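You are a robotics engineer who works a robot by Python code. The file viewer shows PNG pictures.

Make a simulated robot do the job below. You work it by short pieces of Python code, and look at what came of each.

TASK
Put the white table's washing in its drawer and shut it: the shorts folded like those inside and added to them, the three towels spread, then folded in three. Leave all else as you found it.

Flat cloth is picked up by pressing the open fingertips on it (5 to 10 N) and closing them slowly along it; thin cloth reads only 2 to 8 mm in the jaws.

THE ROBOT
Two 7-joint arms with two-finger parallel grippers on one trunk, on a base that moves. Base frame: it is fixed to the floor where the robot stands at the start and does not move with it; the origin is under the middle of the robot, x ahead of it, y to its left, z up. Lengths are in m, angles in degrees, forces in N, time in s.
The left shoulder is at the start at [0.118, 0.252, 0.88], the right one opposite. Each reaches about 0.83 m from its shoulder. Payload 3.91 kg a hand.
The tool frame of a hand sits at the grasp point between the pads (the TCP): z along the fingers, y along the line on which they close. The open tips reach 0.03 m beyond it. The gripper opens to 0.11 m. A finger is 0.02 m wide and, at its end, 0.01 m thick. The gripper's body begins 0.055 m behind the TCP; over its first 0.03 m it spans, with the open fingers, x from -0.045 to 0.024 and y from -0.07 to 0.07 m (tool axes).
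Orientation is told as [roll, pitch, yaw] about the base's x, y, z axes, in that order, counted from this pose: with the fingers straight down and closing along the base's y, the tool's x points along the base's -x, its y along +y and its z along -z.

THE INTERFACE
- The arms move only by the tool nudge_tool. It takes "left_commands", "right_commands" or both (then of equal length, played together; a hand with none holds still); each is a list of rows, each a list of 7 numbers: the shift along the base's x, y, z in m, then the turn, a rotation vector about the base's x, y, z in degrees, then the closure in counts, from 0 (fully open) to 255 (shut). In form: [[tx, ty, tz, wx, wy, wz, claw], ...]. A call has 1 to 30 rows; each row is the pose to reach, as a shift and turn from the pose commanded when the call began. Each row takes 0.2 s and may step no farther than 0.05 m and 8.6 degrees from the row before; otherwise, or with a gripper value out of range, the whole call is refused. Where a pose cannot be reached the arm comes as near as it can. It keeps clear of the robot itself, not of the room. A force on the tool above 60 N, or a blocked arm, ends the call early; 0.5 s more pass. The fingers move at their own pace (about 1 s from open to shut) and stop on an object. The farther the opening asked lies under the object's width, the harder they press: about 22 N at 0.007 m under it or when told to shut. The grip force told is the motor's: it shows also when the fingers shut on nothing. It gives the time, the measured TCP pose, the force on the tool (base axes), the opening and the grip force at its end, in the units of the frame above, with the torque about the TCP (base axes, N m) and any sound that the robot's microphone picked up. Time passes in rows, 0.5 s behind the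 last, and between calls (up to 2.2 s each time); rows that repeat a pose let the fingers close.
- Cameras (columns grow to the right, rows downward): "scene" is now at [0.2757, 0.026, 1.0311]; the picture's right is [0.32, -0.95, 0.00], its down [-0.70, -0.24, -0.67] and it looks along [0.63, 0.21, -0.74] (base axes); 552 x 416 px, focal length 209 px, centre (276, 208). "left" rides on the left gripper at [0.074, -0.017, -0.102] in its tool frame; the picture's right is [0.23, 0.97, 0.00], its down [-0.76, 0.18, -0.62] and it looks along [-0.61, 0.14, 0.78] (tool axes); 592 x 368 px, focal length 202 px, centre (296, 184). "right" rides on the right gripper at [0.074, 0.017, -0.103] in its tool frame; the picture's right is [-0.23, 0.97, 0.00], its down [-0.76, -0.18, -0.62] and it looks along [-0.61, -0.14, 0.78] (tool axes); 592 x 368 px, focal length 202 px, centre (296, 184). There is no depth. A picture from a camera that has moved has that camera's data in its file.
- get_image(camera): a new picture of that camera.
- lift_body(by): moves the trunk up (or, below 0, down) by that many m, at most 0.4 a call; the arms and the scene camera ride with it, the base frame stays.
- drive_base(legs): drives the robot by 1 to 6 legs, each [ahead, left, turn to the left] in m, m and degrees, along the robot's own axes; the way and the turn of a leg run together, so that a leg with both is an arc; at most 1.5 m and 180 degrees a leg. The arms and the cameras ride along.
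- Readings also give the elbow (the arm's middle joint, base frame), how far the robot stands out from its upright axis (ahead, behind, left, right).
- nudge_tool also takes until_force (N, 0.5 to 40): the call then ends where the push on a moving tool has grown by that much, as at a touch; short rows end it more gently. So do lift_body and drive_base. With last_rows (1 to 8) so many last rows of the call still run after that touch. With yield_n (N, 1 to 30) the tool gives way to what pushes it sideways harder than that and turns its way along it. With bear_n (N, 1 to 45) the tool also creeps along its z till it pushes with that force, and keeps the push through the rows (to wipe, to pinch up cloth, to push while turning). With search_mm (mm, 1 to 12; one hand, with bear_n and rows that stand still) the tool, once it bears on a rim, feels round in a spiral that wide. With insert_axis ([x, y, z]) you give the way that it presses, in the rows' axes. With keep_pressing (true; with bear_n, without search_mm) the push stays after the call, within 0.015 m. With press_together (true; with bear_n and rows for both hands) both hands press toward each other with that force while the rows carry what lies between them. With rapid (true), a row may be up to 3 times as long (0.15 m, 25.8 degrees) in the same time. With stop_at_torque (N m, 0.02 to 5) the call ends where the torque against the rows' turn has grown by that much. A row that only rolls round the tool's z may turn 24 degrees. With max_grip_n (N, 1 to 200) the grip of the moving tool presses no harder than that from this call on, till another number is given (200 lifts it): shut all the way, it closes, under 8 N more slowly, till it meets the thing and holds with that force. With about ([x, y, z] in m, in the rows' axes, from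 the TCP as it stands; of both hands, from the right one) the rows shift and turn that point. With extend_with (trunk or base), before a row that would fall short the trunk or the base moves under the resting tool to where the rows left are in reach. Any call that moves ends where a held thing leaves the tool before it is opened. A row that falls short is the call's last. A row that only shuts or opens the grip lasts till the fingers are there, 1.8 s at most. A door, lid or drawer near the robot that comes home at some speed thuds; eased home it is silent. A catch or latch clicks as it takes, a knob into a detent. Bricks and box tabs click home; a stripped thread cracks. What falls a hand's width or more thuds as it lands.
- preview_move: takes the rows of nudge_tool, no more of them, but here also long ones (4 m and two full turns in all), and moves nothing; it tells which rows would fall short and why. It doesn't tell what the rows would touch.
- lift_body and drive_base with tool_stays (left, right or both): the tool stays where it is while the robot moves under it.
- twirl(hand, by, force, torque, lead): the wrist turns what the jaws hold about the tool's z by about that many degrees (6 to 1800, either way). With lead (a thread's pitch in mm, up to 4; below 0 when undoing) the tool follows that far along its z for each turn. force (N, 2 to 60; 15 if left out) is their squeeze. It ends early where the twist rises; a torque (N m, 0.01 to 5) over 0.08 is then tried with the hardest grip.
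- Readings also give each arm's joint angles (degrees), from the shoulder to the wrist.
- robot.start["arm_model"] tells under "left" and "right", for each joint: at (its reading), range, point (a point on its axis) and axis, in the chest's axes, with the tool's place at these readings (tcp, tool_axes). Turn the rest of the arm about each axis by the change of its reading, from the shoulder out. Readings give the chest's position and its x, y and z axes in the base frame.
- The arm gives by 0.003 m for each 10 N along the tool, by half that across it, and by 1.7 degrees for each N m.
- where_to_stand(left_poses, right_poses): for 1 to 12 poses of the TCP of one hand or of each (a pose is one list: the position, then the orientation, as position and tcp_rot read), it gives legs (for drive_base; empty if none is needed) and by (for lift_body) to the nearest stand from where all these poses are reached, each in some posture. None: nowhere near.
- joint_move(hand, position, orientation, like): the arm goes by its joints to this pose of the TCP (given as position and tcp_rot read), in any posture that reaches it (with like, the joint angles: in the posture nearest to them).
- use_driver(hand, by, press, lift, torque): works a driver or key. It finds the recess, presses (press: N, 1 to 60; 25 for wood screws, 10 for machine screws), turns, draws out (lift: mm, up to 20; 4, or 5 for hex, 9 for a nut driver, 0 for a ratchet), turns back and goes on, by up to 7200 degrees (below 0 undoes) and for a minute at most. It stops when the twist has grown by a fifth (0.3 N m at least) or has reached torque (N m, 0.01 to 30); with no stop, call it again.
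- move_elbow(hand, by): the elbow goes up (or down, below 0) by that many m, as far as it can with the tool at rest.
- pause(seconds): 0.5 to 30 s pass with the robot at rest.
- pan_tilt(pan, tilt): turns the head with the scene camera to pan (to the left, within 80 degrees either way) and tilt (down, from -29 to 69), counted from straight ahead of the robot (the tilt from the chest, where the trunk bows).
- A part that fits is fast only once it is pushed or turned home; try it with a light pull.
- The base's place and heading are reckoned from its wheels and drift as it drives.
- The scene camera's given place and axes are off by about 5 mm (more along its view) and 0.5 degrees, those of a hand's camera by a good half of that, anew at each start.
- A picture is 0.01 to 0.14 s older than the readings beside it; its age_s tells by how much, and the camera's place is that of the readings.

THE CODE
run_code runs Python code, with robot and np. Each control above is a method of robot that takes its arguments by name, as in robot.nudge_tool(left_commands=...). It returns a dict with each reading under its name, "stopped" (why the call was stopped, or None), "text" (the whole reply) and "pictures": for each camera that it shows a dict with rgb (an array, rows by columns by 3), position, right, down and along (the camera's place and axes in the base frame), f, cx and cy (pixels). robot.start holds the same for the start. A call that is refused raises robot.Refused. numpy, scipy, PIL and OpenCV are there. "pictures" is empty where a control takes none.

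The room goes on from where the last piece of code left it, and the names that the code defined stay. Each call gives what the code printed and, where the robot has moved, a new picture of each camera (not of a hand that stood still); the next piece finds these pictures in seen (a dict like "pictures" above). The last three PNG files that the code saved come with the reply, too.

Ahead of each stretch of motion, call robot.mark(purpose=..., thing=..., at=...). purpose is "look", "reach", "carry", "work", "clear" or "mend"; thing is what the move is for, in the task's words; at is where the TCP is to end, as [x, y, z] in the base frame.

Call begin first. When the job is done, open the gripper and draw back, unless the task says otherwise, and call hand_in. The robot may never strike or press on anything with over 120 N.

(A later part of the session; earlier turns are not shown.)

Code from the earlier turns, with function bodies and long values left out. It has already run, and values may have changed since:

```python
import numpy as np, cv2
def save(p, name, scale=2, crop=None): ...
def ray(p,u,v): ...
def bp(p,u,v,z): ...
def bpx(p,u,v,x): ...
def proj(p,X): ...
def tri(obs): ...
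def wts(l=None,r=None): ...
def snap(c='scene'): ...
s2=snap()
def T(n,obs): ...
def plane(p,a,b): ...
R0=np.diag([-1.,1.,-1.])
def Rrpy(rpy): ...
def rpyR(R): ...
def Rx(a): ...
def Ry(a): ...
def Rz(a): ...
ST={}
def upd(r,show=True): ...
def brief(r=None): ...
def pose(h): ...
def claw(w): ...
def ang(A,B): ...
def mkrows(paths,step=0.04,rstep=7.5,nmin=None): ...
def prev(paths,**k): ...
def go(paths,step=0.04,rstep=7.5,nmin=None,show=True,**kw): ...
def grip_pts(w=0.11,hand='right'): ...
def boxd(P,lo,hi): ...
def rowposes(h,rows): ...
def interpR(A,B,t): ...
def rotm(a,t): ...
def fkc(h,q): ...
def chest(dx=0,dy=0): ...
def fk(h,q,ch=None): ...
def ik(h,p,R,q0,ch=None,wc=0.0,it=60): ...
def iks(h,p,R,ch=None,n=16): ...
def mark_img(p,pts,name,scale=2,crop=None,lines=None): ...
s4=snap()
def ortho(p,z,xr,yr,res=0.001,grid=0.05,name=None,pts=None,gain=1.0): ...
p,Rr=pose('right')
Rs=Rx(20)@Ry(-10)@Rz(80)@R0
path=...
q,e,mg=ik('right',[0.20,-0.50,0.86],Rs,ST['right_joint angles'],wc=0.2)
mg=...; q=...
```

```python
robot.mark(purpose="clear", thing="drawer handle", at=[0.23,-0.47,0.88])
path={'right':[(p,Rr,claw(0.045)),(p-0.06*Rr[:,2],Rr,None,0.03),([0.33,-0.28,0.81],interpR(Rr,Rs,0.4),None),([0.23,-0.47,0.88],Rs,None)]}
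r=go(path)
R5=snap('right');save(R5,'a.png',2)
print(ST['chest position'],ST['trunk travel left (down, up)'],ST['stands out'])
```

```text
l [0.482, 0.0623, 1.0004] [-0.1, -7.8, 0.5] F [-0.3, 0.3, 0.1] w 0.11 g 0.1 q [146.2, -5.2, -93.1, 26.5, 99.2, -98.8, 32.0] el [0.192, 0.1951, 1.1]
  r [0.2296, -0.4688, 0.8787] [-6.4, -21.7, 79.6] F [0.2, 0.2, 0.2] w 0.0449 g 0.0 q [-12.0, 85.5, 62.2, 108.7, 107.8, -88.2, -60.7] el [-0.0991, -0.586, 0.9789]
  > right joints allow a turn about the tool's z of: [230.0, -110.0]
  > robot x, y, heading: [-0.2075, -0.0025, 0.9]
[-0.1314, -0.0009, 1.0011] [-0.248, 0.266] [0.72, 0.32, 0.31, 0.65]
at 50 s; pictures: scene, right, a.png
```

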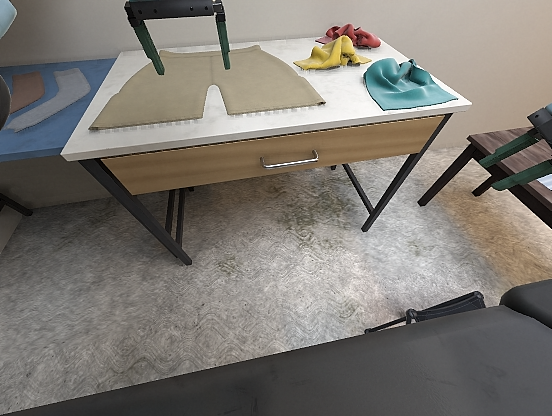

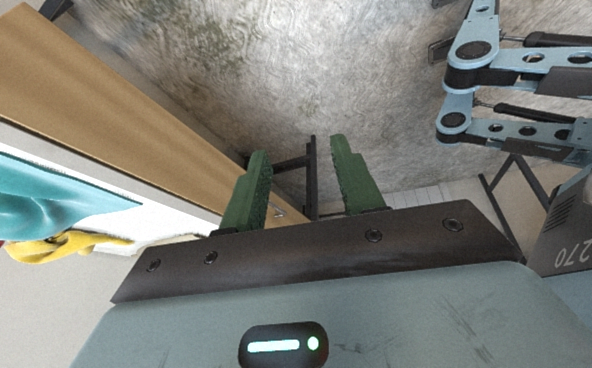

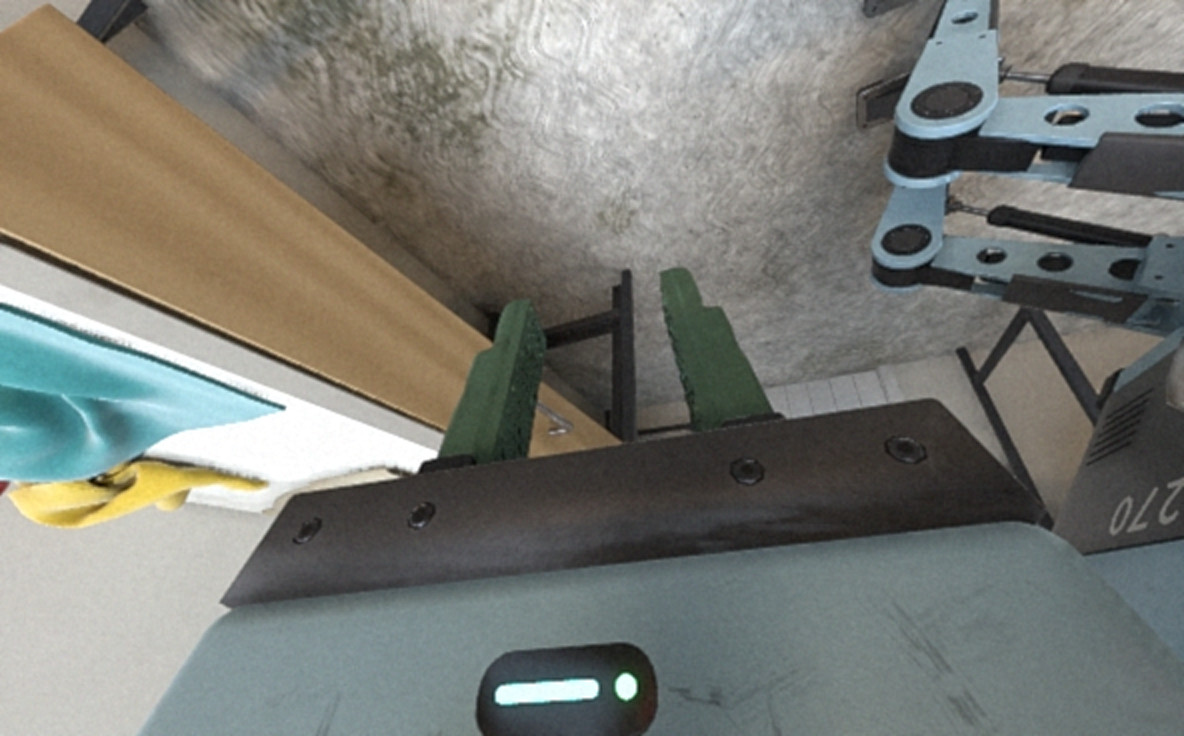

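```python
def bpy(p,u,v,y):
    d=ray(p,u,v); o=np.array(p['position']); return o+d*(y-o[1])/d[1]
bx=-0.2075
for y in(-0.2,-0.17,-0.14,-0.11): print('R knee',y,np.round(bpy(R5,945/2,100/2,y)-[bx,0,0],3),'front',np.round(bpy(R5,894/2,112/2,y)-[bx,0,0],3))
for y in(0.03,0.06,0.09,0.12): print('L knee',y,np.round(bpy(R5,905/2,240/2,y)-[bx,0,0],3),'front',np.round(bpy(R5,872/2,248/2,y)-[bx,0,0],3))
print('feet',np.round(bp(R5,857/2,95/2,0.02)-[bx,0,0],3),np.round(bp(R5,860/2,125/2,0.02)-[bx,0,0],3),np.round(bp(R5,866/2,12/2,0.02)-[bx,0,0],3))
for y in(-0.18,-0.14,-0.1): print('chest',y,[np.round(bpy(R5,u/2,v/2,y)-[bx,0,0],3) for u,v in[(1053,525),(1110,375),(1184,335),(1150,240)]])
for y in(0.1,0.14,0.18): print('chest far edge',y,[np.round(bpy(R5,u/2,v/2,y)-[bx,0,0],3) for u,v in[(1053,525),(1110,375)]])
save(R5,'a.png',5,(420,0,592,300))
```

```text
R knee -0.2 [ 0.16  -0.2    0.485] front [ 0.202 -0.2    0.475]
R knee -0.17 [ 0.141 -0.17   0.448] front [ 0.187 -0.17   0.437]
R knee -0.14 [ 0.122 -0.14   0.41 ] front [ 0.172 -0.14   0.399]
R knee -0.11 [ 0.104 -0.11   0.373] front [ 0.156 -0.11   0.361]
L knee 0.03 [0.154 0.03  0.471] front [0.197 0.03  0.47 ]
L knee 0.06 [0.142 0.06  0.447] front [0.187 0.06  0.446]
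L knee 0.09 [0.131 0.09  0.423] front [0.177 0.09  0.422]
L knee 0.12 [0.119 0.12  0.399] front [0.168 0.12  0.398]
feet [0.095 0.085 0.02 ] [0.083 0.159 0.02 ] [ 0.094 -0.068  0.02 ]
chest -0.18 [array([ 0.234, -0.18 ,  0.901]), array([ 0.164, -0.18 ,  0.802]), array([ 0.117, -0.18 ,  0.78 ]), array([ 0.096, -0.18 ,  0.698])]
chest -0.14 [array([ 0.218, -0.14 ,  0.896]), array([ 0.141, -0.14 ,  0.788]), array([ 0.089, -0.14 ,  0.764]), array([ 0.066, -0.14 ,  0.672])]
chest -0.1 [array([ 0.201, -0.1  ,  0.892]), array([ 0.117, -0.1  ,  0.773]), array([ 0.061, -0.1  ,  0.747]), array([ 0.035, -0.1  ,  0.647])]
chest far edge 0.1 [array([0.121, 0.1  , 0.869]), array([0. , 0.1, 0.7])]
chest far edge 0.14 [array([0.105, 0.14 , 0.865]), array([-0.023,  0.14 ,  0.685])]
chest far edge 0.18 [array([0.088, 0.18 , 0.86 ]), array([-0.046,  0.18 ,  0.671])]
at 50 s; pictures: a.png
```

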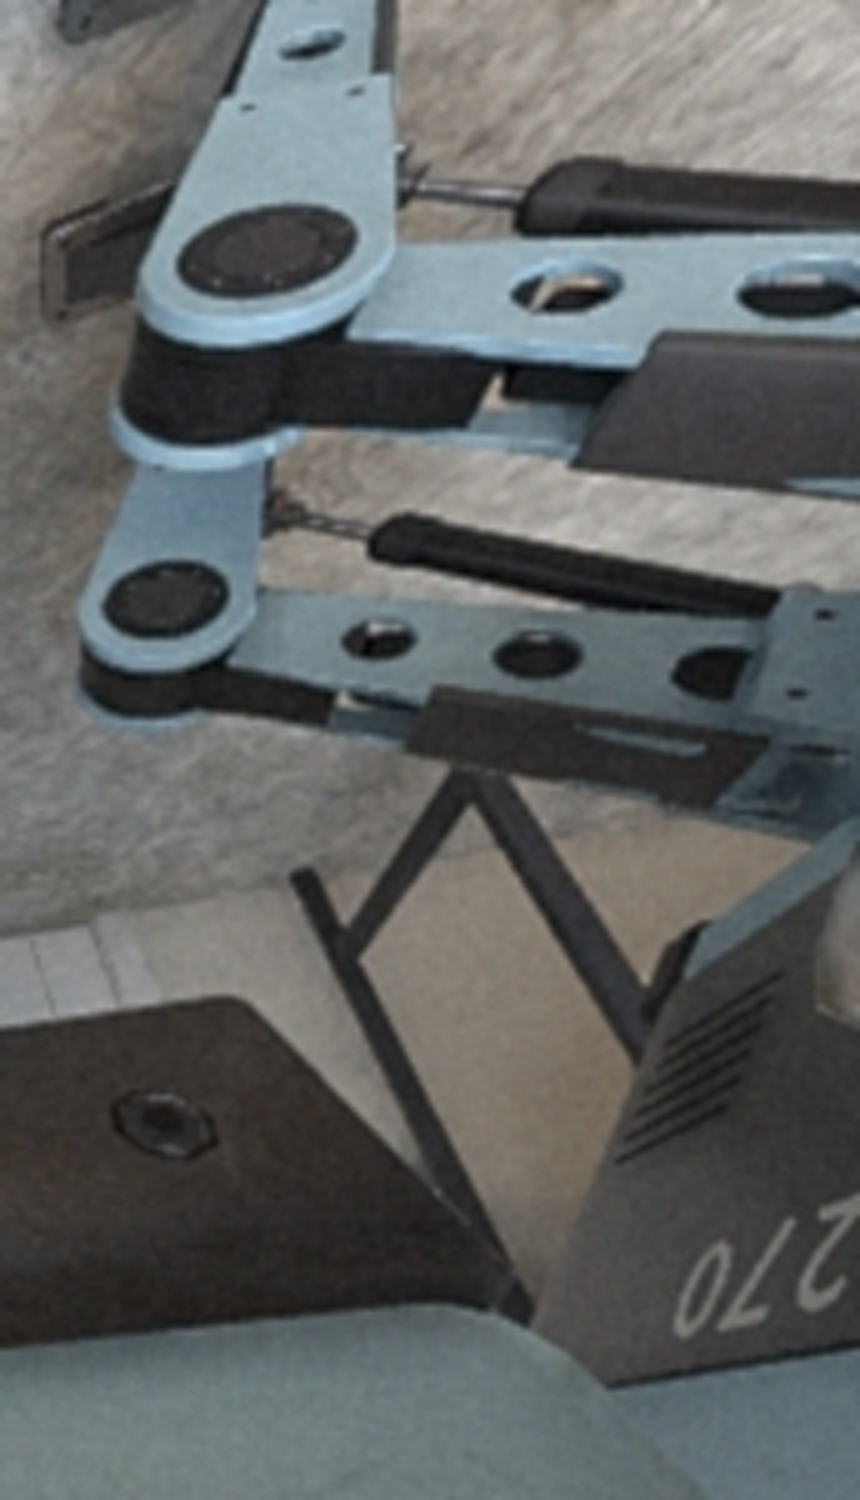

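```python
s6=seen['scene']
ZT=0.82
print('leg feet',np.round(bp(s6,188,264,0),3),np.round(bp(s6,365,231,0),3))
a=ortho(s2,0.826,(0.45,1.15),(-0.72,0.45),name='a.png')
b=ortho(s6,0.826,(0.45,1.15),(-0.72,0.45),name='b.png')
```

```text
leg feet [0.518 0.408 0.   ] [ 0.554 -0.657  0.   ]
at 50 s; pictures: a.png, b.png
```

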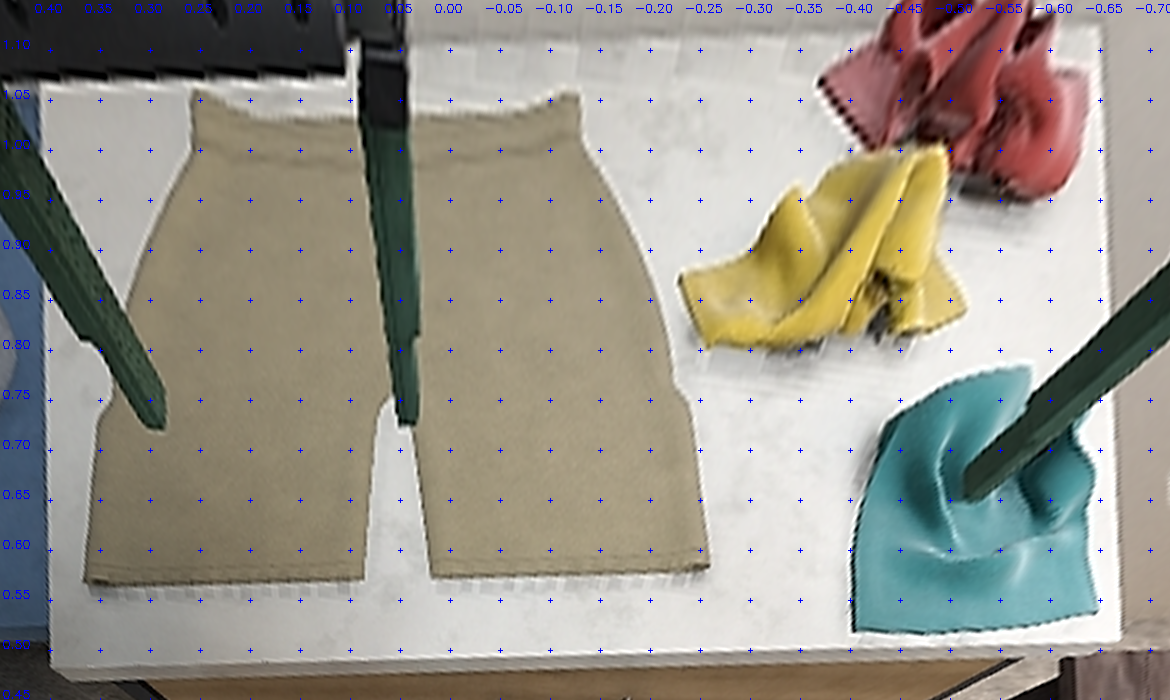

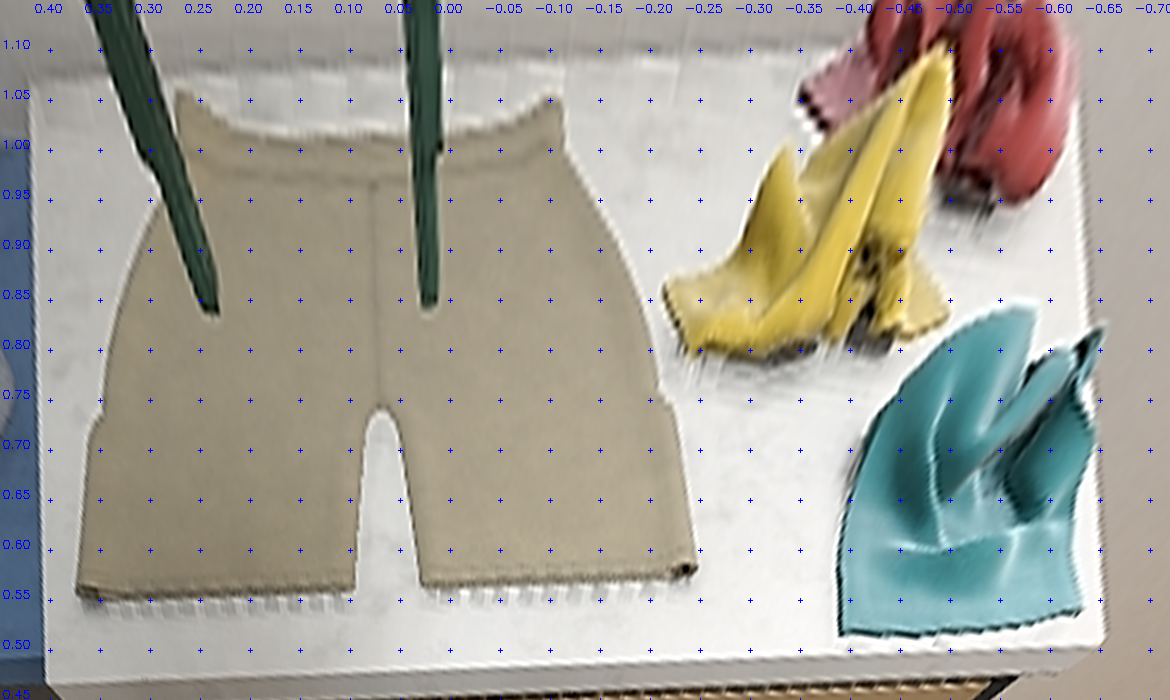

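```python
def chest_at(bx,by,psi,t):
    tt=[0,0.103,0.2,0.3];cx=np.interp(t,tt,[0.1032,0.076,0.0569,0.035]);pit=np.interp(t,tt,[42.3,36.5,31.1,24])
    return np.array([bx,by,0])+Rz(psi)@np.array([cx,0,0.8935+t]),Rz(psi)@Ry(pit)
def armpts(h,q,ch):
    p,Rr,pts=fk(h,q,ch)
    segs=[(pts[2],pts[3]),(pts[3],pts[5]),(pts[5],p-0.085*Rr[:,2])]
    return np.vstack([a+(b-a)*np.linspace(0,1,7)[:,None] for a,b in segs])
def chestd(P,ch):
    Pc=(P-ch[0])@ch[1]
    return min(boxd(Pc,np.array([-0.12,-0.15,-0.3]),np.array([0.12,0.15,0.11])),np.linalg.norm(Pc-[0,0,0.23],axis=1).min()-0.09)
QL=[130,20,-80,70,100,-95,0];QR=[130,30,-80,100,100,-95,0]
def solve_best(h,p,Rr,ch,q0):
    q,e,mg=ik(h,p,Rr,q0,ch,wc=0.15,it=40);return q,e,mg
print(ST['chest axes'])
def evalcfg(bx,by,psi,t,pf,Rf,pn,Rn,ql,qr):
    ch=chest_at(bx,by,psi,t)
    ql,el,ml=solve_best('left',pf,Rf,ch,ql);qr,er,mr=solve_best('right',pn,Rn,ch,qr)
    A=armpts('left',ql,ch);B=armpts('right',qr,ch)
    d=np.linalg.norm(A[:,None]-B[None],axis=2).min()
    return ql,qr,(round(el,3),round(ml),round(ql[3]),'|',round(er,3),round(mr),'arms',round(d,2),'chest',round(chestd(B[7:],ch),2),'zmin',round(min(A[:14,2].min(),B[:14,2].min()),2))
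for q,mg,i in iks('left',[0.97,0.26,0.85],Rz(-90)@R0,chest_at(0.3,0.2,-10,0.2)):print('L',np.round(q),mg)
for q,mg,i in iks('right',[0.635,0.345,0.85],Rz(-90)@R0,chest_at(0.3,0.2,-10,0.2)):print('R',np.round(q),mg)
for q,mg,i in iks('right',[0.635,0.345,0.85],Rz(90)@R0,chest_at(0.3,0.2,-10,0.2)):print('R+',np.round(q),mg)
```

```text
[[0.8057, 0.0096, -0.5923], [-0.0119, 0.9999, 0.0], [0.5922, 0.0071, 0.8057]]
L [121.  21. -99.  61.  94. -82. -41.] 32.757306165252146
L [ 125.   20. -107.   61.  -79.   78.  139.] 33.236123555522425
R [ 120.  -22.  -97.   86.   89.  -84. -172.] 0.05253377793692948
R [117. -22. -95.  86. -93.  86.   8.] 1.0720813773412203
R+ [117. -22. -94.  86.  86. -87.   8.] 1.0813926726641938
at 50 s; pictures: none, as the robot has not moved
```

```python
import itertools
pf0=np.array([0.97,0.26,0.85]);pn0=np.array([0.635,0.345,0.85])
for bx,by,psi in [(0.29,0.25,0),(0.29,0.3,0),(0.29,0.35,0),(0.28,0.3,-10),(0.28,0.35,-10),(0.28,0.4,-10),(0.31,0.17,0)]:
  for roll in (0,20):
    o=evalcfg(bx,by,psi,0.2,pf0,Rz(-90)@R0,pn0,Rx(roll)@Rz(90)@R0,[121,21,-99,61,94,-82,-41],[117,-10,-94,86,86,-87,8])
    print('start',bx,by,psi,roll,*o[2])
pf1=np.array([0.975,-0.14,0.85]);pn1=np.array([0.645,-0.24,0.85])
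for bx,by,psi in [(0.3,-0.1,0),(0.33,-0.1,0),(0.33,-0.2,0),(0.33,-0.3,0),(0.3,-0.1,-10),(0.3,-0.2,-10),(0.33,-0.1,-20)]:
  for pit in (0,-20):
    o=evalcfg(bx,by,psi,0.2,pf1,Rx(50)@Ry(pit)@Rz(-90)@R0,pn1,Rx(50)@Rz(90)@R0,[121,21,-99,61,94,-82,-41],[117,20,-94,86,86,-87,8])
    print('end',bx,by,psi,pit,*o[2])
```

```text
start 0.29 0.25 0 0 0.012 2 4 | 0.0 20 arms 0.04 chest 0.15 zmin 1.04
start 0.29 0.25 0 20 0.012 2 4 | 0.0 29 arms 0.09 chest 0.16 zmin 1.03
start 0.29 0.3 0 0 0.032 0 2 | 0.0 29 arms 0.06 chest 0.15 zmin 1.04
start 0.29 0.3 0 20 0.032 0 2 | 0.0 21 arms 0.12 chest 0.16 zmin 1.03
start 0.29 0.35 0 0 0.072 0 2 | 0.0 23 arms 0.1 chest 0.15 zmin 1.04
start 0.29 0.35 0 20 0.072 0 2 | 0.0 15 arms 0.16 chest 0.16 zmin 1.03
start 0.28 0.3 -10 0 0.0 19 25 | 0.0 18 arms 0.11 chest 0.15 zmin 1.04
start 0.28 0.3 -10 20 0.0 19 25 | 0.0 30 arms 0.17 chest 0.17 zmin 1.03
start 0.28 0.35 -10 0 0.016 15 25 | 0.0 27 arms 0.13 chest 0.16 zmin 1.04
start 0.28 0.35 -10 20 0.016 15 25 | 0.0 26 arms 0.18 chest 0.17 zmin 1.03
start 0.28 0.4 -10 0 0.035 13 27 | 0.0 27 arms 0.15 chest 0.17 zmin 1.04
start 0.28 0.4 -10 20 0.035 13 27 | 0.0 21 arms 0.2 chest 0.18 zmin 1.03
start 0.31 0.17 0 0 0.0 30 48 | 0.0 6 arms 0.1 chest 0.14 zmin 1.04
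start 0.31 0.17 0 20 0.0 30 48 | 0.0 17 arms 0.16 chest 0.14 zmin 1.03
end 0.3 -0.1 0 0 0.169 0 2 | 0.0 8 arms 0.32 chest 0.23 zmin 0.97
end 0.3 -0.1 0 -20 0.13 0 6 | 0.0 8 arms 0.3 chest 0.23 zmin 0.97
end 0.33 -0.1 0 0 0.159 0 2 | 0.0 2 arms 0.32 chest 0.2 zmin 0.97
end 0.33 -0.1 0 -20 0.181 0 22 | 0.0 2 arms 0.28 chest 0.2 zmin 0.96
end 0.33 -0.2 0 0 0.055 0 2 | 0.0 3 arms 0.24 chest 0.17 zmin 0.97
end 0.33 -0.2 0 -20 0.0 10 45 | 0.0 3 arms 0.24 chest 0.17 zmin 0.96
end 0.33 -0.3 0 0 0.0 10 35 | 0.0 11 arms 0.24 chest 0.16 zmin 0.95
end 0.33 -0.3 0 -20 0.0 18 67 | 0.0 11 arms 0.25 chest 0.16 zmin 0.95
end 0.3 -0.1 -10 0 0.069 0 2 | 0.0 16 arms 0.25 chest 0.24 zmin 0.97
end 0.3 -0.1 -10 -20 0.012 0 4 | 0.0 16 arms 0.24 chest 0.24 zmin 0.96
end 0.3 -0.2 -10 0 0.011 1 3 | 0.0 18 arms 0.2 chest 0.21 zmin 0.97
end 0.3 -0.2 -10 -20 0.0 15 55 | 0.0 18 arms 0.25 chest 0.21 zmin 0.96
end 0.33 -0.1 -20 0 0.0 2 22 | 0.0 19 arms 0.27 chest 0.23 zmin 0.97
end 0.33 -0.1 -20 -20 0.0 11 59 | 0.0 19 arms 0.27 chest 0.23 zmin 0.96
at 50 s; pictures: none, as the robot has not moved
```

```python
pf0=np.array([0.975,0.24,0.855]);pn0=np.array([0.635,0.335,0.855])
for bx,by,psi in [(0.29,0.2,-10),(0.29,0.25,-10),(0.28,0.27,-15),(0.3,0.18,0),(0.29,0.22,-5)]:
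  for nm,Rn in (('x20',Rx(20)@Rz(90)@R0),('y',R0),('y-pitch',Ry(-20)@R0)):
    o=evalcfg(bx,by,psi,0.2,pf0,Ry(-12)@R0,pn0,Rn,[121,21,-99,61,94,-82,41],[117,-10,-94,86,86,-87,-40])
    print('start',bx,by,psi,nm,*o[2],np.round(o[1]))
pf1=np.array([0.98,-0.14,0.86]);pn1=np.array([0.645,-0.235,0.86])
for bx,by,psi in [(0.3,-0.15,-10),(0.32,-0.15,-10),(0.32,-0.2,-10),(0.32,-0.12,-15)]:
    o=evalcfg(bx,by,psi,0.2,pf1,Rx(35)@Ry(-12)@R0,pn1,Rx(45)@Rz(90)@R0,[121,21,-99,61,94,-82,41],[117,20,-94,86,86,-87,8])
    print('end',bx,by,psi,*o[2],np.round(o[0]),np.round(o[1]))
```

```text
start 0.29 0.2 -10 x20 0.0 40 68 | 0.0 14 arms 0.2 chest 0.14 zmin 1.03 [111.  -9. -91.  99.  78. -72.   8.]
start 0.29 0.2 -10 y 0.0 40 68 | 0.0 3 arms 0.14 chest 0.13 zmin 1.04 [117. -20. -94.  86.  86. -88.  97.]
start 0.29 0.2 -10 y-pitch 0.0 40 68 | 0.0 2 arms 0.14 chest 0.08 zmin 1.03 [116. -21. -96.  96.  66. -93. 108.]
start 0.29 0.25 -10 x20 0.0 36 60 | 0.0 23 arms 0.22 chest 0.15 zmin 1.03 [111.  -0. -91. 108.  78. -72.   8.]
start 0.29 0.25 -10 y 0.0 36 60 | 0.0 12 arms 0.15 chest 0.13 zmin 1.04 [118. -11. -94.  97.  87. -87.  98.]
start 0.29 0.25 -10 y-pitch 0.0 36 60 | 0.0 10 arms 0.16 chest 0.09 zmin 1.03 [118. -13. -97. 107.  66. -92. 111.]
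start 0.28 0.27 -15 x20 0.0 39 62 | 0.0 21 arms 0.22 chest 0.16 zmin 1.03 [111.  -2. -90. 105.  80. -72.   1.]
start 0.28 0.27 -15 y 0.0 39 62 | 0.0 10 arms 0.16 chest 0.14 zmin 1.04 [118. -13. -94.  94.  87. -87.  93.]
start 0.28 0.27 -15 y-pitch 0.0 39 62 | 0.0 9 arms 0.17 chest 0.09 zmin 1.03 [117. -14. -96. 105.  65. -91. 105.]
start 0.3 0.18 0 x20 0.0 30 55 | 0.0 21 arms 0.18 chest 0.15 zmin 1.03 [112.  -2. -91. 106.  74. -73.  19.]
start 0.3 0.18 0 y 0.0 30 55 | 0.0 10 arms 0.12 chest 0.14 zmin 1.04 [118. -13. -94.  93.  87. -87. 106.]
start 0.3 0.18 0 y-pitch 0.0 30 55 | 0.0 7 arms 0.12 chest 0.09 zmin 1.03 [118. -16. -97. 101.  68. -94. 118.]
start 0.29 0.22 -5 x20 0.0 32 55 | 0.0 23 arms 0.2 chest 0.15 zmin 1.03 [112.   0. -91. 107.  76. -72.  13.]
start 0.29 0.22 -5 y 0.0 32 55 | 0.0 12 arms 0.13 chest 0.14 zmin 1.04 [118. -11. -94.  95.  87. -87. 102.]
start 0.29 0.22 -5 y-pitch 0.0 32 55 | 0.0 9 arms 0.14 chest 0.09 zmin 1.03 [118. -14. -97. 105.  67. -93. 114.]
end 0.3 -0.15 -10 0.0 18 38 | 0.0 15 arms 0.28 chest 0.21 zmin 0.99 [ 122.   -5. -113.   38.   77.  -97.   50.] [ 99.  43. -84. 129.  87. -50. -21.]
end 0.32 -0.15 -10 0.0 18 49 | 0.0 11 arms 0.29 chest 0.19 zmin 0.99 [ 124.   -2. -114.   49.   80.  -97.   56.] [ 99.  45. -85. 133.  84. -49. -17.]
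end 0.32 -0.2 -10 0.0 19 61 | 0.0 13 arms 0.3 chest 0.18 zmin 0.98 [ 127.    7. -116.   61.   80.  -96.   59.] [100.  35. -86. 131.  76. -50.  -7.]
end 0.32 -0.12 -15 0.0 17 52 | 0.0 15 arms 0.3 chest 0.21 zmin 0.99 [ 125.    1. -116.   52.   83.  -98.   60.] [ 99.  43. -84. 129.  91. -51. -27.]
at 50 s; pictures: none, as the robot has not moved
```

```python
robot.mark(purpose="reach", thing="shorts", at=[0.635,0.335,0.86])
r=upd(robot.lift_body(by=0.1))
print(ST['chest position'],ST['chest axes'],ST['trunk travel left (down, up)'])
def simjm(h,p1,R1,like):
    q1,e,mg=ik(h,p1,R1,like,wc=0.1);q0=np.array(ST[h+'_joint angles']);p0=pose(h)[0]
    print('q1',np.round(q1),round(e,4),round(mg))
    u=(np.array(p1)-p0);Ln=np.linalg.norm(u);u/=Ln
    for t in np.linspace(0,1,9):
        p,Rr,pts=fk(h,q0*(1-t)+q1*t);s=np.clip((p-p0)@u,0,Ln)
        print('  ',np.round(p,3),'dev',round(np.linalg.norm(p-p0-s*u),3),'el',np.round(pts[3],2))
    return q1
pt=[0.18,-0.30,0.98];Rt=Rx(20)@Rz(90)@R0
q1=simjm('right',pt,Rt,[105,45,-85,115,85,-72,0])
```

```text
STOPPED: the arm was blocked (trunk on the other arm, ahead, 1.07 m up); the commanded pose is now the measured one
  l [0.4783, 0.0627, 1.044] [-0.5, -8.5, 0.7] F [-0.2, 0.2, 0.2] w 0.11 g 0.1 q [142.7, -9.4, -72.4, 18.1, 78.0, -103.6, 27.5] el [0.183, 0.1729, 1.124]
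  r [0.2287, -0.4687, 0.9192] [-6.5, -21.6, 79.6] F [0.0, 0.0, 0.0] w 0.0449 g 0.1 q [-4.0, 86.7, 54.7, 107.4, 108.5, -89.9, -60.1] el [-0.0971, -0.586, 1.0099]
  > the left upper arm leant on something, up to 24 N
  > robot x, y, heading: [-0.2074, -0.0024, 0.9]
  > stops so far: 1
  > stopped: the arm was blocked (trunk on the other arm, ahead, 1.07 m up); the commanded pose is now the measured one
[-0.1371, -0.0006, 1.0275] [[0.8207, 0.0097, -0.5713], [-0.0119, 0.9999, -0.0001], [0.5713, 0.0069, 0.8207]] [-0.277, 0.237]
q1 [129.  77. -66. 125. 120. -96. -35.] 0.0 19
   [ 0.229 -0.469  0.919] dev 0.0 el [-0.1  -0.59  1.01]
   [ 0.224 -0.45   0.923] dev 0.003 el [-0.09 -0.59  1.  ]
   [ 0.22  -0.428  0.927] dev 0.007 el [-0.09 -0.58  0.99]
   [ 0.217 -0.403  0.933] dev 0.011 el [-0.08 -0.58  0.99]
   [ 0.214 -0.377  0.941] dev 0.015 el [-0.06 -0.58  0.99]
   [ 0.208 -0.352  0.95 ] dev 0.016 el [-0.05 -0.58  0.99]
   [ 0.201 -0.33   0.96 ] dev 0.014 el [-0.03 -0.58  1.  ]
   [ 0.192 -0.312  0.971] dev 0.009 el [-0.02 -0.57  1.02]
   [ 0.18 -0.3   0.98] dev 0.0 el [-0.02 -0.57  1.04]
at 52 s; pictures: scene, right, left
```

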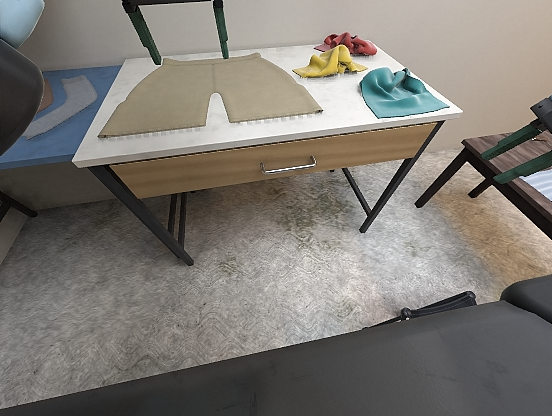

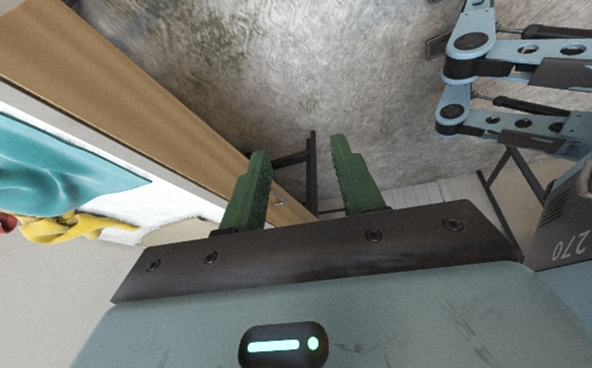

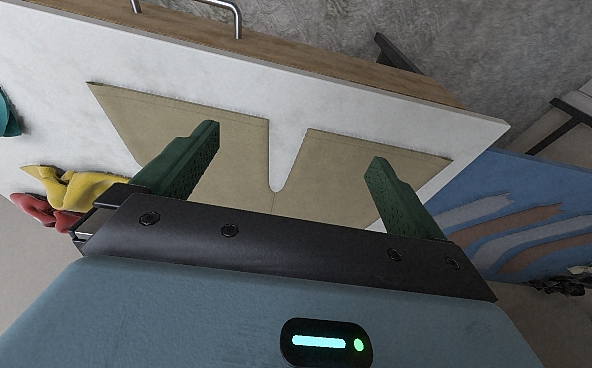

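```python
def swivel_q2(h,p,ch,Rr):
    # best (largest) outward angle of the upper arm for this wrist place
    w=ch[1].T@(np.array(p)-0.19*Rr[:,2]-ch[0]);s=np.array([0.02,0.252 if h=='left' else -0.252,0])
    d=w-s;Ln=np.linalg.norm(d);a,b=0.334,0.309
    if Ln>a+b: return -99,Ln
    al=np.degrees(np.arccos((a*a+Ln*Ln-b*b)/(2*a*Ln)))
    return np.degrees(np.arcsin(d[1]/Ln*(1 if h=='left' else -1)))+al,Ln
res=[]
for bx in(0.26,0.28,0.30,0.32):
 for by in np.arange(0.1,0.41,0.025):
  for psi in range(-25,11,5):
    knee=np.array([bx,by,0])+Rz(psi)@[0.19,0.17,0]
    if knee[0]>0.48 and knee[1]>0.345: continue
    ch=chest_at(bx,by,psi,0.2)
    for pit,roll in((-15,20),(-15,30)):
        a,la=swivel_q2('left',[0.97,0.24,0.855],ch,Ry(pit)@R0);b,lb=swivel_q2('right',[0.645,0.335,0.855],ch,Rx(roll)@R0)
        res.append((round(min(a,b),1),bx,round(by,3),psi,pit,roll,round(a),round(b),round(la,3)))
for roll in(20,30):
    for x in sorted([x for x in res if x[5]==roll],reverse=True)[:8]: print(x)
print('end')
for bx,by,psi in [(0.32,-0.15,-10),(0.32,-0.2,-10),(0.32,-0.2,0),(0.32,-0.25,0),(0.33,-0.22,-5)]:
    ch=chest_at(bx,by,psi,0.2)
    print(bx,by,psi,swivel_q2('left',pf1,ch,Rx(35)@Ry(-15)@R0),swivel_q2('right',pn1,ch,Rx(50)@R0))
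```

```text
(np.float64(-1.0), 0.26, np.float64(0.275), -10, -15, 20, 2, -1, np.float64(0.609))
(np.float64(-2.6), 0.28, np.float64(0.2), 0, -15, 20, -2, -3, np.float64(0.607))
(np.float64(-3.8), 0.26, np.float64(0.225), -5, -15, 20, 0, -4, np.float64(0.612))
(np.float64(-3.9), 0.26, np.float64(0.3), -10, -15, 20, -4, 3, np.float64(0.621))
(np.float64(-4.0), 0.3, np.float64(0.175), 5, -15, 20, -4, -2, np.float64(0.602))
(np.float64(-4.9), 0.26, np.float64(0.25), -5, -15, 20, -5, 0, np.float64(0.621))
(np.float64(-5.3), 0.26, np.float64(0.25), -10, -15, 20, 6, -5, np.float64(0.599))
(np.float64(-5.5), 0.28, np.float64(0.15), 5, -15, 20, -4, -6, np.float64(0.614))
(np.float64(1.5), 0.26, np.float64(0.275), -10, -15, 30, 2, 4, np.float64(0.609))
(np.float64(0.2), 0.26, np.float64(0.225), -5, -15, 30, 0, 1, np.float64(0.612))
(np.float64(-0.1), 0.26, np.float64(0.25), -10, -15, 30, 6, 0, np.float64(0.599))
(np.float64(-1.1), 0.3, np.float64(0.15), 5, -15, 30, 0, -1, np.float64(0.595))
(np.float64(-1.7), 0.28, np.float64(0.175), 0, -15, 30, 2, -2, np.float64(0.599))
(np.float64(-1.9), 0.28, np.float64(0.2), 0, -15, 30, -2, 3, np.float64(0.607))
(np.float64(-2.1), 0.32, np.float64(0.15), 5, -15, 30, 3, -2, np.float64(0.576))
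(np.float64(-2.1), 0.32, np.float64(0.125), 10, -15, 30, -2, -1, np.float64(0.592))
end
0.32 -0.15 -10 (np.float64(-3.126009114344985), np.float64(0.5989895232937075)) (np.float64(41.832096750635046), np.float64(0.3141181502003901))
0.32 -0.2 -10 (np.float64(6.464462154105494), np.float64(0.572913707845335)) (np.float64(32.2262093772068), np.float64(0.3228280654010131))
0.32 -0.2 0 (np.float64(-13.329509618411512), np.float64(0.617919989999023)) (np.float64(44.8814634823057), np.float64(0.2798260574121445))
0.32 -0.25 0 (np.float64(-3.2595187472470037), np.float64(0.5954817381491799)) (np.float64(34.14962025678115), np.float64(0.29655990623744843))
0.33 -0.22 -5 (np.float64(2.1374595845446294), np.float64(0.5772957578374768)) (np.float64(34.56202514615339), np.float64(0.29814724703625445))
at 52 s; pictures: none, as the robot has not moved
```

```python
def base(): 
    b=ST['robot x, y, heading'];return np.array([b[0],b[1],0.]),b[2]
def W(u,v,z):
    b,ps=base();return b+Rz(ps)@np.array([u,v,z],float)
def drive_to(x,y,psi=None,**k):
    b,ps=base();psi=ps if psi is None else psi
    d=Rz(-ps)@(np.array([x,y,0])-b);dp=psi-ps
    # the way and the turn run together (an arc): undo the arc's chord turn
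    if abs(dp)>0.5:
        th=np.radians(dp);d=Rz(-dp/2)@d*(th/2)/np.sin(th/2)
    return upd(robot.drive_base(legs=[[float(d[0]),float(d[1]),float(dp)]],**k))
robot.mark(purpose="mend", thing="left arm off the chest", at=[float(x) for x in W(0.63,0.17,0.98)])
r=go({'left':[(W(0.63,0.17,0.98),Rz(-20)@Ry(-18)@R0,claw(0.05))]})
robot.mark(purpose="reach", thing="shorts", at=[0.645,0.335,0.86])
if not r['stopped']:
    r=upd(robot.lift_body(by=0.07))
    print(ST['chest position'],ST['trunk travel left (down, up)'])
    pt=[float(x) for x in W(0.40,-0.12,1.0)];Rt=Rx(20)@Rz(100)@R0
    q1=simjm('right',pt,Rt,[110,45,-85,115,85,-72,0])
```

```text
l [0.4201, 0.1772, 0.9798] [0.1, -17.7, -20.1] F [-0.2, 0.2, 0.4] w 0.0503 g 0.2 q [127.3, 31.4, -67.7, 84.8, 80.2, -98.5, 30.4] el [0.173, 0.4039, 1.0379]
  r [0.2292, -0.4688, 0.9192] [-6.5, -21.7, 79.6] F [-0.1, -0.1, 0.2] w 0.0449 g 0.0 q [-3.9, 86.8, 55.0, 107.4, 108.6, -90.1, -59.9] el [-0.0959, -0.586, 1.0079]
  > left joints allow a turn about the tool's z of: [200.0, -140.0]
  > robot x, y, heading: [-0.2074, -0.0025, 0.9]
  > stops so far: 1
  l [0.421, 0.1782, 1.0496] [-0.1, -17.5, -20.0] F [0.0, 0.1, 0.9] w 0.0503 g 0.0 q [111.0, 22.4, -45.2, 81.1, 62.4, -112.1, 23.3] el [0.179, 0.3619, 1.0498]
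  r [0.2291, -0.469, 0.9891] [-6.5, -21.6, 79.5] F [0.2, -0.1, 0.0] w 0.0449 g 0.0 q [21.4, 88.2, 25.1, 105.4, 108.6, -89.6, -60.3] el [-0.0969, -0.585, 1.0811]
  > robot x, y, heading: [-0.2074, -0.0025, 0.9]
  > stops so far: 1
[-0.1484, -0.0009, 1.0937] [-0.347, 0.167]
q1 [126.  47. -77. 126. 106. -82. -18.] 0.0 18
   [ 0.229 -0.469  0.989] dev 0.0 el [-0.1  -0.59  1.08]
   [ 0.23  -0.442  0.972] dev 0.018 el [-0.09 -0.58  1.05]
   [ 0.237 -0.401  0.962] dev 0.032 el [-0.08 -0.58  1.02]
   [ 0.245 -0.349  0.961] dev 0.042 el [-0.05 -0.57  1.01]
   [ 0.248 -0.292  0.968] dev 0.045 el [-0.01 -0.55  1.  ]
   [ 0.244 -0.234  0.98 ] dev 0.041 el [ 0.03 -0.54  1.01]
   [ 0.232 -0.182  0.992] dev 0.032 el [ 0.07 -0.52  1.03]
   [ 0.214 -0.141  0.999] dev 0.017 el [ 0.1  -0.5   1.06]
   [ 0.194 -0.116  1.   ] dev 0.0 el [ 0.12 -0.47  1.11]
at 55 s; pictures: scene, right, left
```

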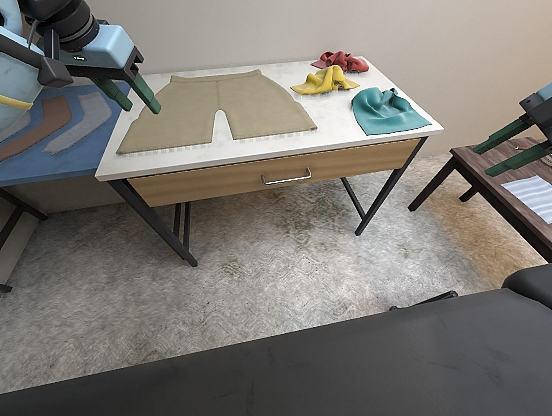

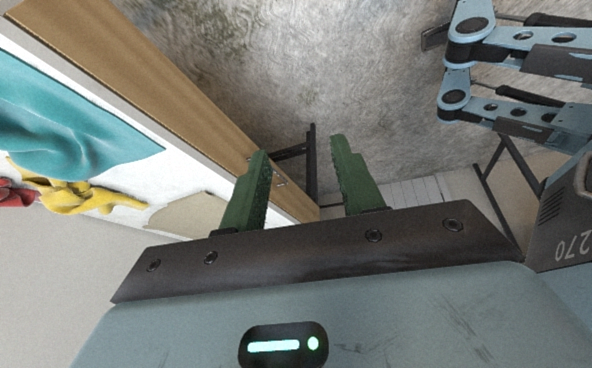

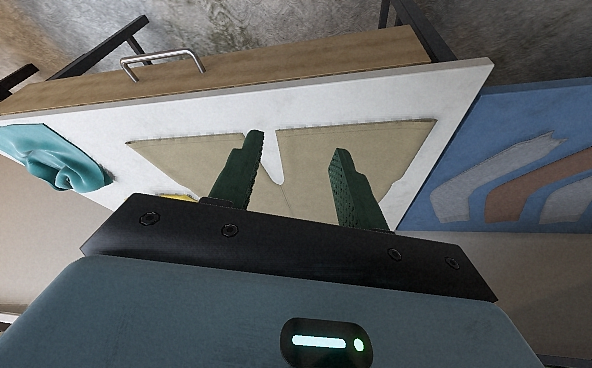

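```python
Rk=seen['right']
print('knee',np.round(bpy(Rk,467,27,-0.17)-[-0.2074,0,0],3),np.round(bpy(Rk,444,33,-0.17)-[-0.2074,0,0],3),np.round(bpy(Rk,453,99,0.06)-[-0.2074,0,0],3))
r=upd(robot.joint_move(hand='right',position=pt,orientation=[float(x) for x in rpyR(Rt)],like=[float(x) for x in q1]))
if not r['stopped']:
    r=drive_to(0.255,0.265,-10)
    print(ST['time_s'],ST['chest position'])
    r=upd(robot.pan_tilt(pan=-5,tilt=55),False)
    s7=snap();L7=snap('left');R7=snap('right')
    ortho(s7,0.826,(0.45,1.15),(-0.5,0.5),name='a.png')
```

```text
knee [ 0.122 -0.17   0.468] [ 0.167 -0.17   0.456] [0.115 0.06  0.47 ]
  l [0.4205, 0.1781, 1.0503] [-0.1, -17.6, -20.0] F [-0.1, 0.4, 0.3] w 0.0503 g 0.2 q [111.2, 22.4, -45.3, 81.1, 62.4, -112.1, 23.4] el [0.179, 0.3619, 1.0498]
  r [0.1951, -0.1163, 0.9997] [-3.7, -19.5, 100.6] F [-0.1, 0.0, 0.3] w 0.0449 g 0.0 q [126.6, 47.1, -77.7, 126.1, 105.8, -81.3, -18.5] el [0.1198, -0.4741, 1.114]
  > robot x, y, heading: [-0.2074, -0.0024, 0.9]
  > stops so far: 1
STOPPED: stopped in leg 1: the robot was blocked (the scanner: something stands in an arm's way); the commanded pose is now the measured one
  l [0.8463, 0.3096, 1.0503] [-0.1, -17.6, -29.6] F [0.0, 0.4, 0.4] w 0.0503 g 0.0 q [111.2, 22.4, -45.3, 81.1, 62.4, -112.1, 23.4] el [0.6388, 0.5319, 1.05]
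  r [0.5749, 0.0573, 0.9995] [-3.7, -19.6, 90.9] F [0.0, -0.1, 0.1] w 0.0449 g 0.0 q [126.6, 47.1, -77.6, 126.1, 105.8, -81.2, -18.5] el [0.4409, -0.2819, 1.1129]
  > robot x, y, heading: [0.1973, 0.2417, -9.0]
  > stops so far: 2
  > stopped in leg 1: the robot was blocked (the scanner: something stands in an arm's way); the commanded pose is now the measured one
67.2 [0.255, 0.2286, 1.093]
at 68 s; pictures: scene, right, left, a.png
```

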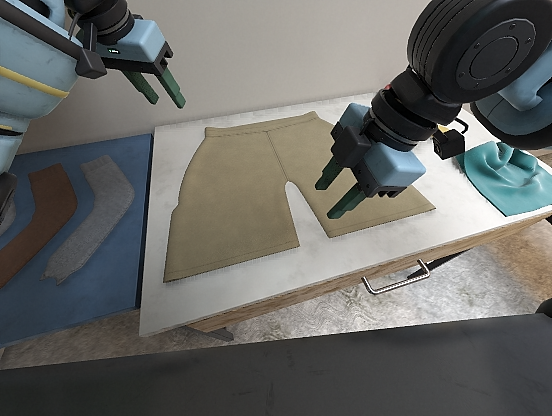

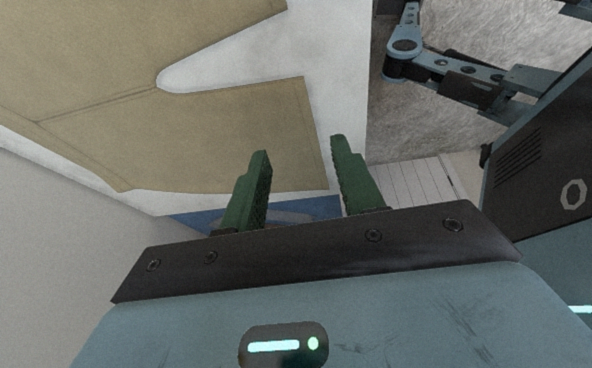

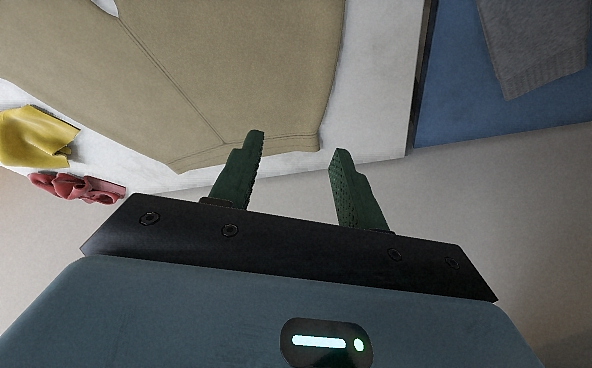

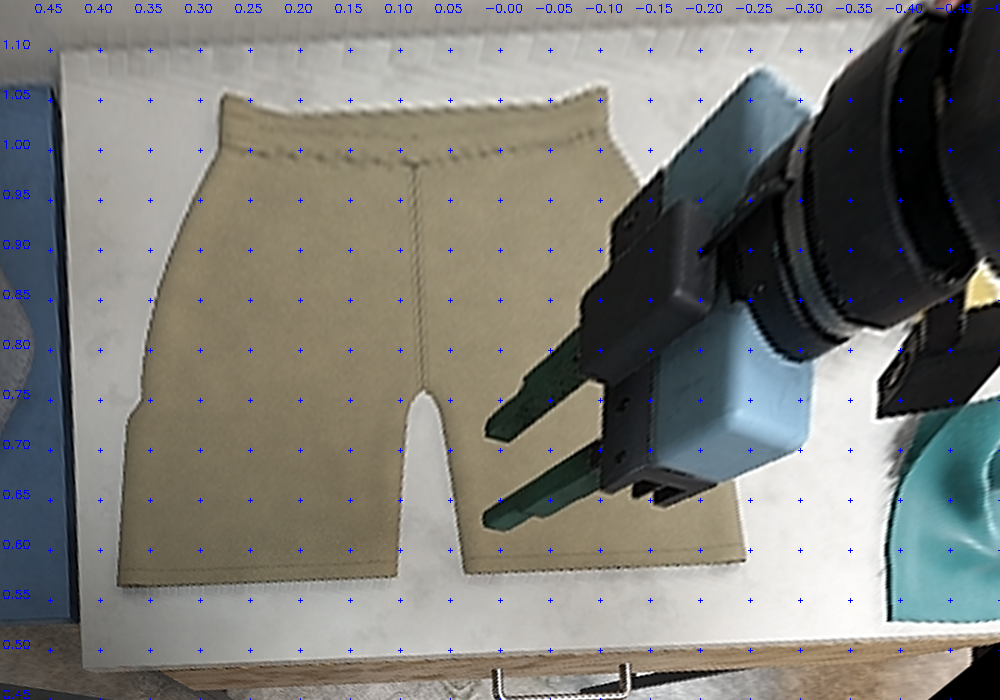

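```python
robot.mark(purpose="look", thing="room beside the left arm", at=ST['left_position'])
r=upd(robot.pan_tilt(pan=40,tilt=22),False)
s8=snap();save(s8,'a.png',2);print(s8['position'])
ortho(L7,0.826,(0.65,1.15),(-0.2,0.5),name='b.png');ortho(R7,0.826,(0.45,1.1),(-0.05,0.5),name='c.png');
```

```text
[0.4127 0.2662 1.2887]
at 70 s; pictures: scene, a.png, b.png, c.png
```

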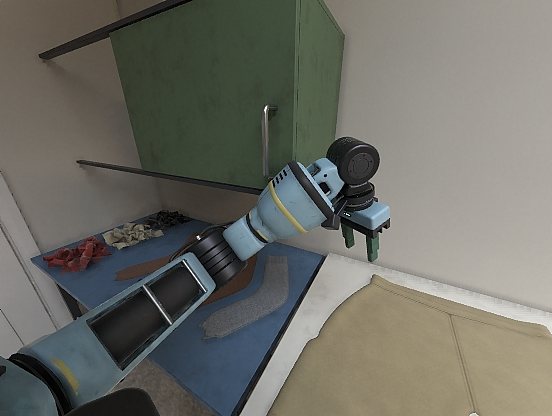

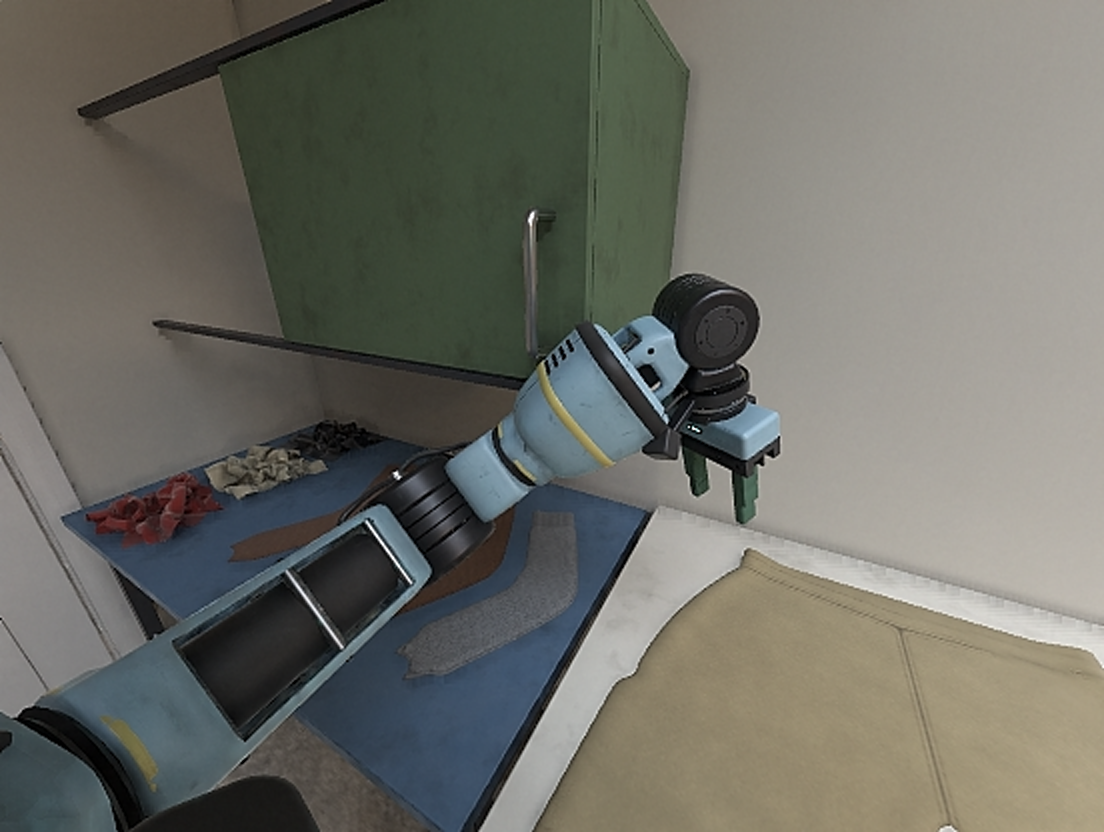

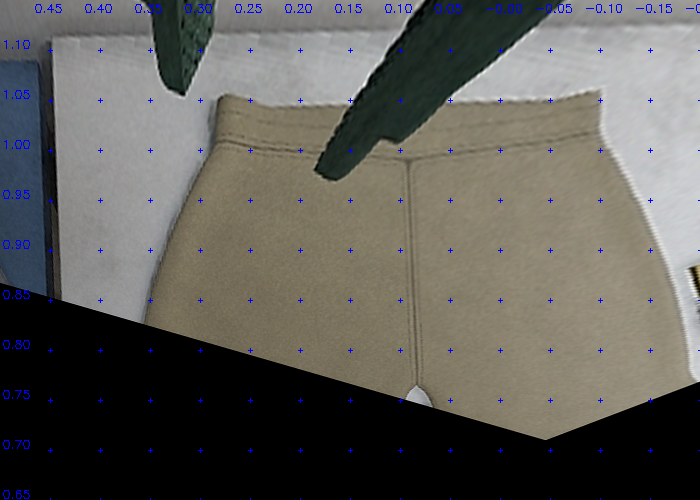

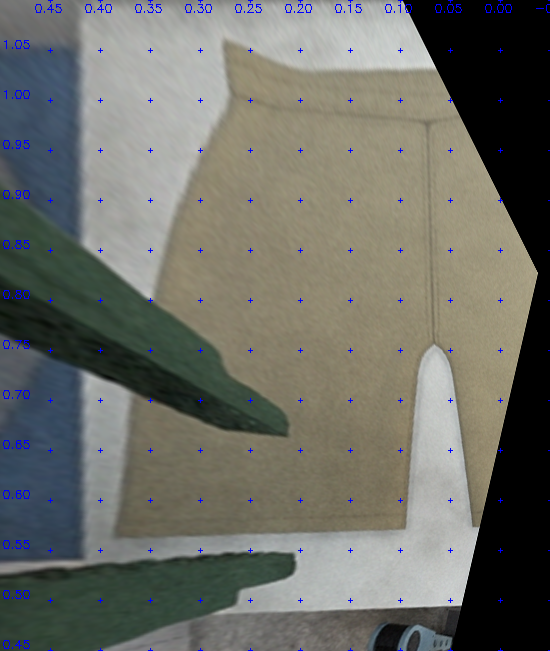

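```python
for xw in(1.10,1.12,1.15):
    a=bpx(s8,688/2,70/2,xw);b=bpx(s8,672/2,280/2,xw);y=(a[1]+b[1])/2
    f=bpy(s8,588/2,160/2,y)
    print(xw,np.round(a,3),np.round(b,3),'front',np.round(f,3),'rail',np.round(bpx(s8,515/2,385/2,f[0]-0.01),3),np.round(bpx(s8,160/2,326/2,f[0]-0.03),3),'handle',np.round(bpx(s8,533/2,355/2,f[0]-0.04),3))
print(np.round(fk('left',ST['left_joint angles'])[2],3))
save(seen['left'] if 'left' in seen else L7,'a.png',2)
```

```text
1.1 [1.1   0.467 1.508] [1.1   0.459 1.24 ] front [0.803 0.463 1.361] rail [0.793 0.546 1.137] [0.773 1.522 1.122] handle [0.763 0.499 1.186]
1.12 [1.12  0.472 1.514] [1.12  0.465 1.239] front [0.814 0.468 1.363] rail [0.804 0.554 1.133] [0.784 1.562 1.116] handle [0.774 0.507 1.182]
1.15 [1.15  0.481 1.524] [1.15  0.473 1.237] front [0.831 0.477 1.366] rail [0.821 0.566 1.126] [0.801 1.621 1.108] handle [0.791 0.518 1.177]
[[0.3   0.406 1.083]
 [0.311 0.475 1.083]
 [0.407 0.498 1.067]
 [0.639 0.532 1.05 ]
 [0.707 0.477 1.103]
 [0.796 0.338 1.231]
 [0.811 0.33  1.179]]
at 70 s; pictures: a.png
```

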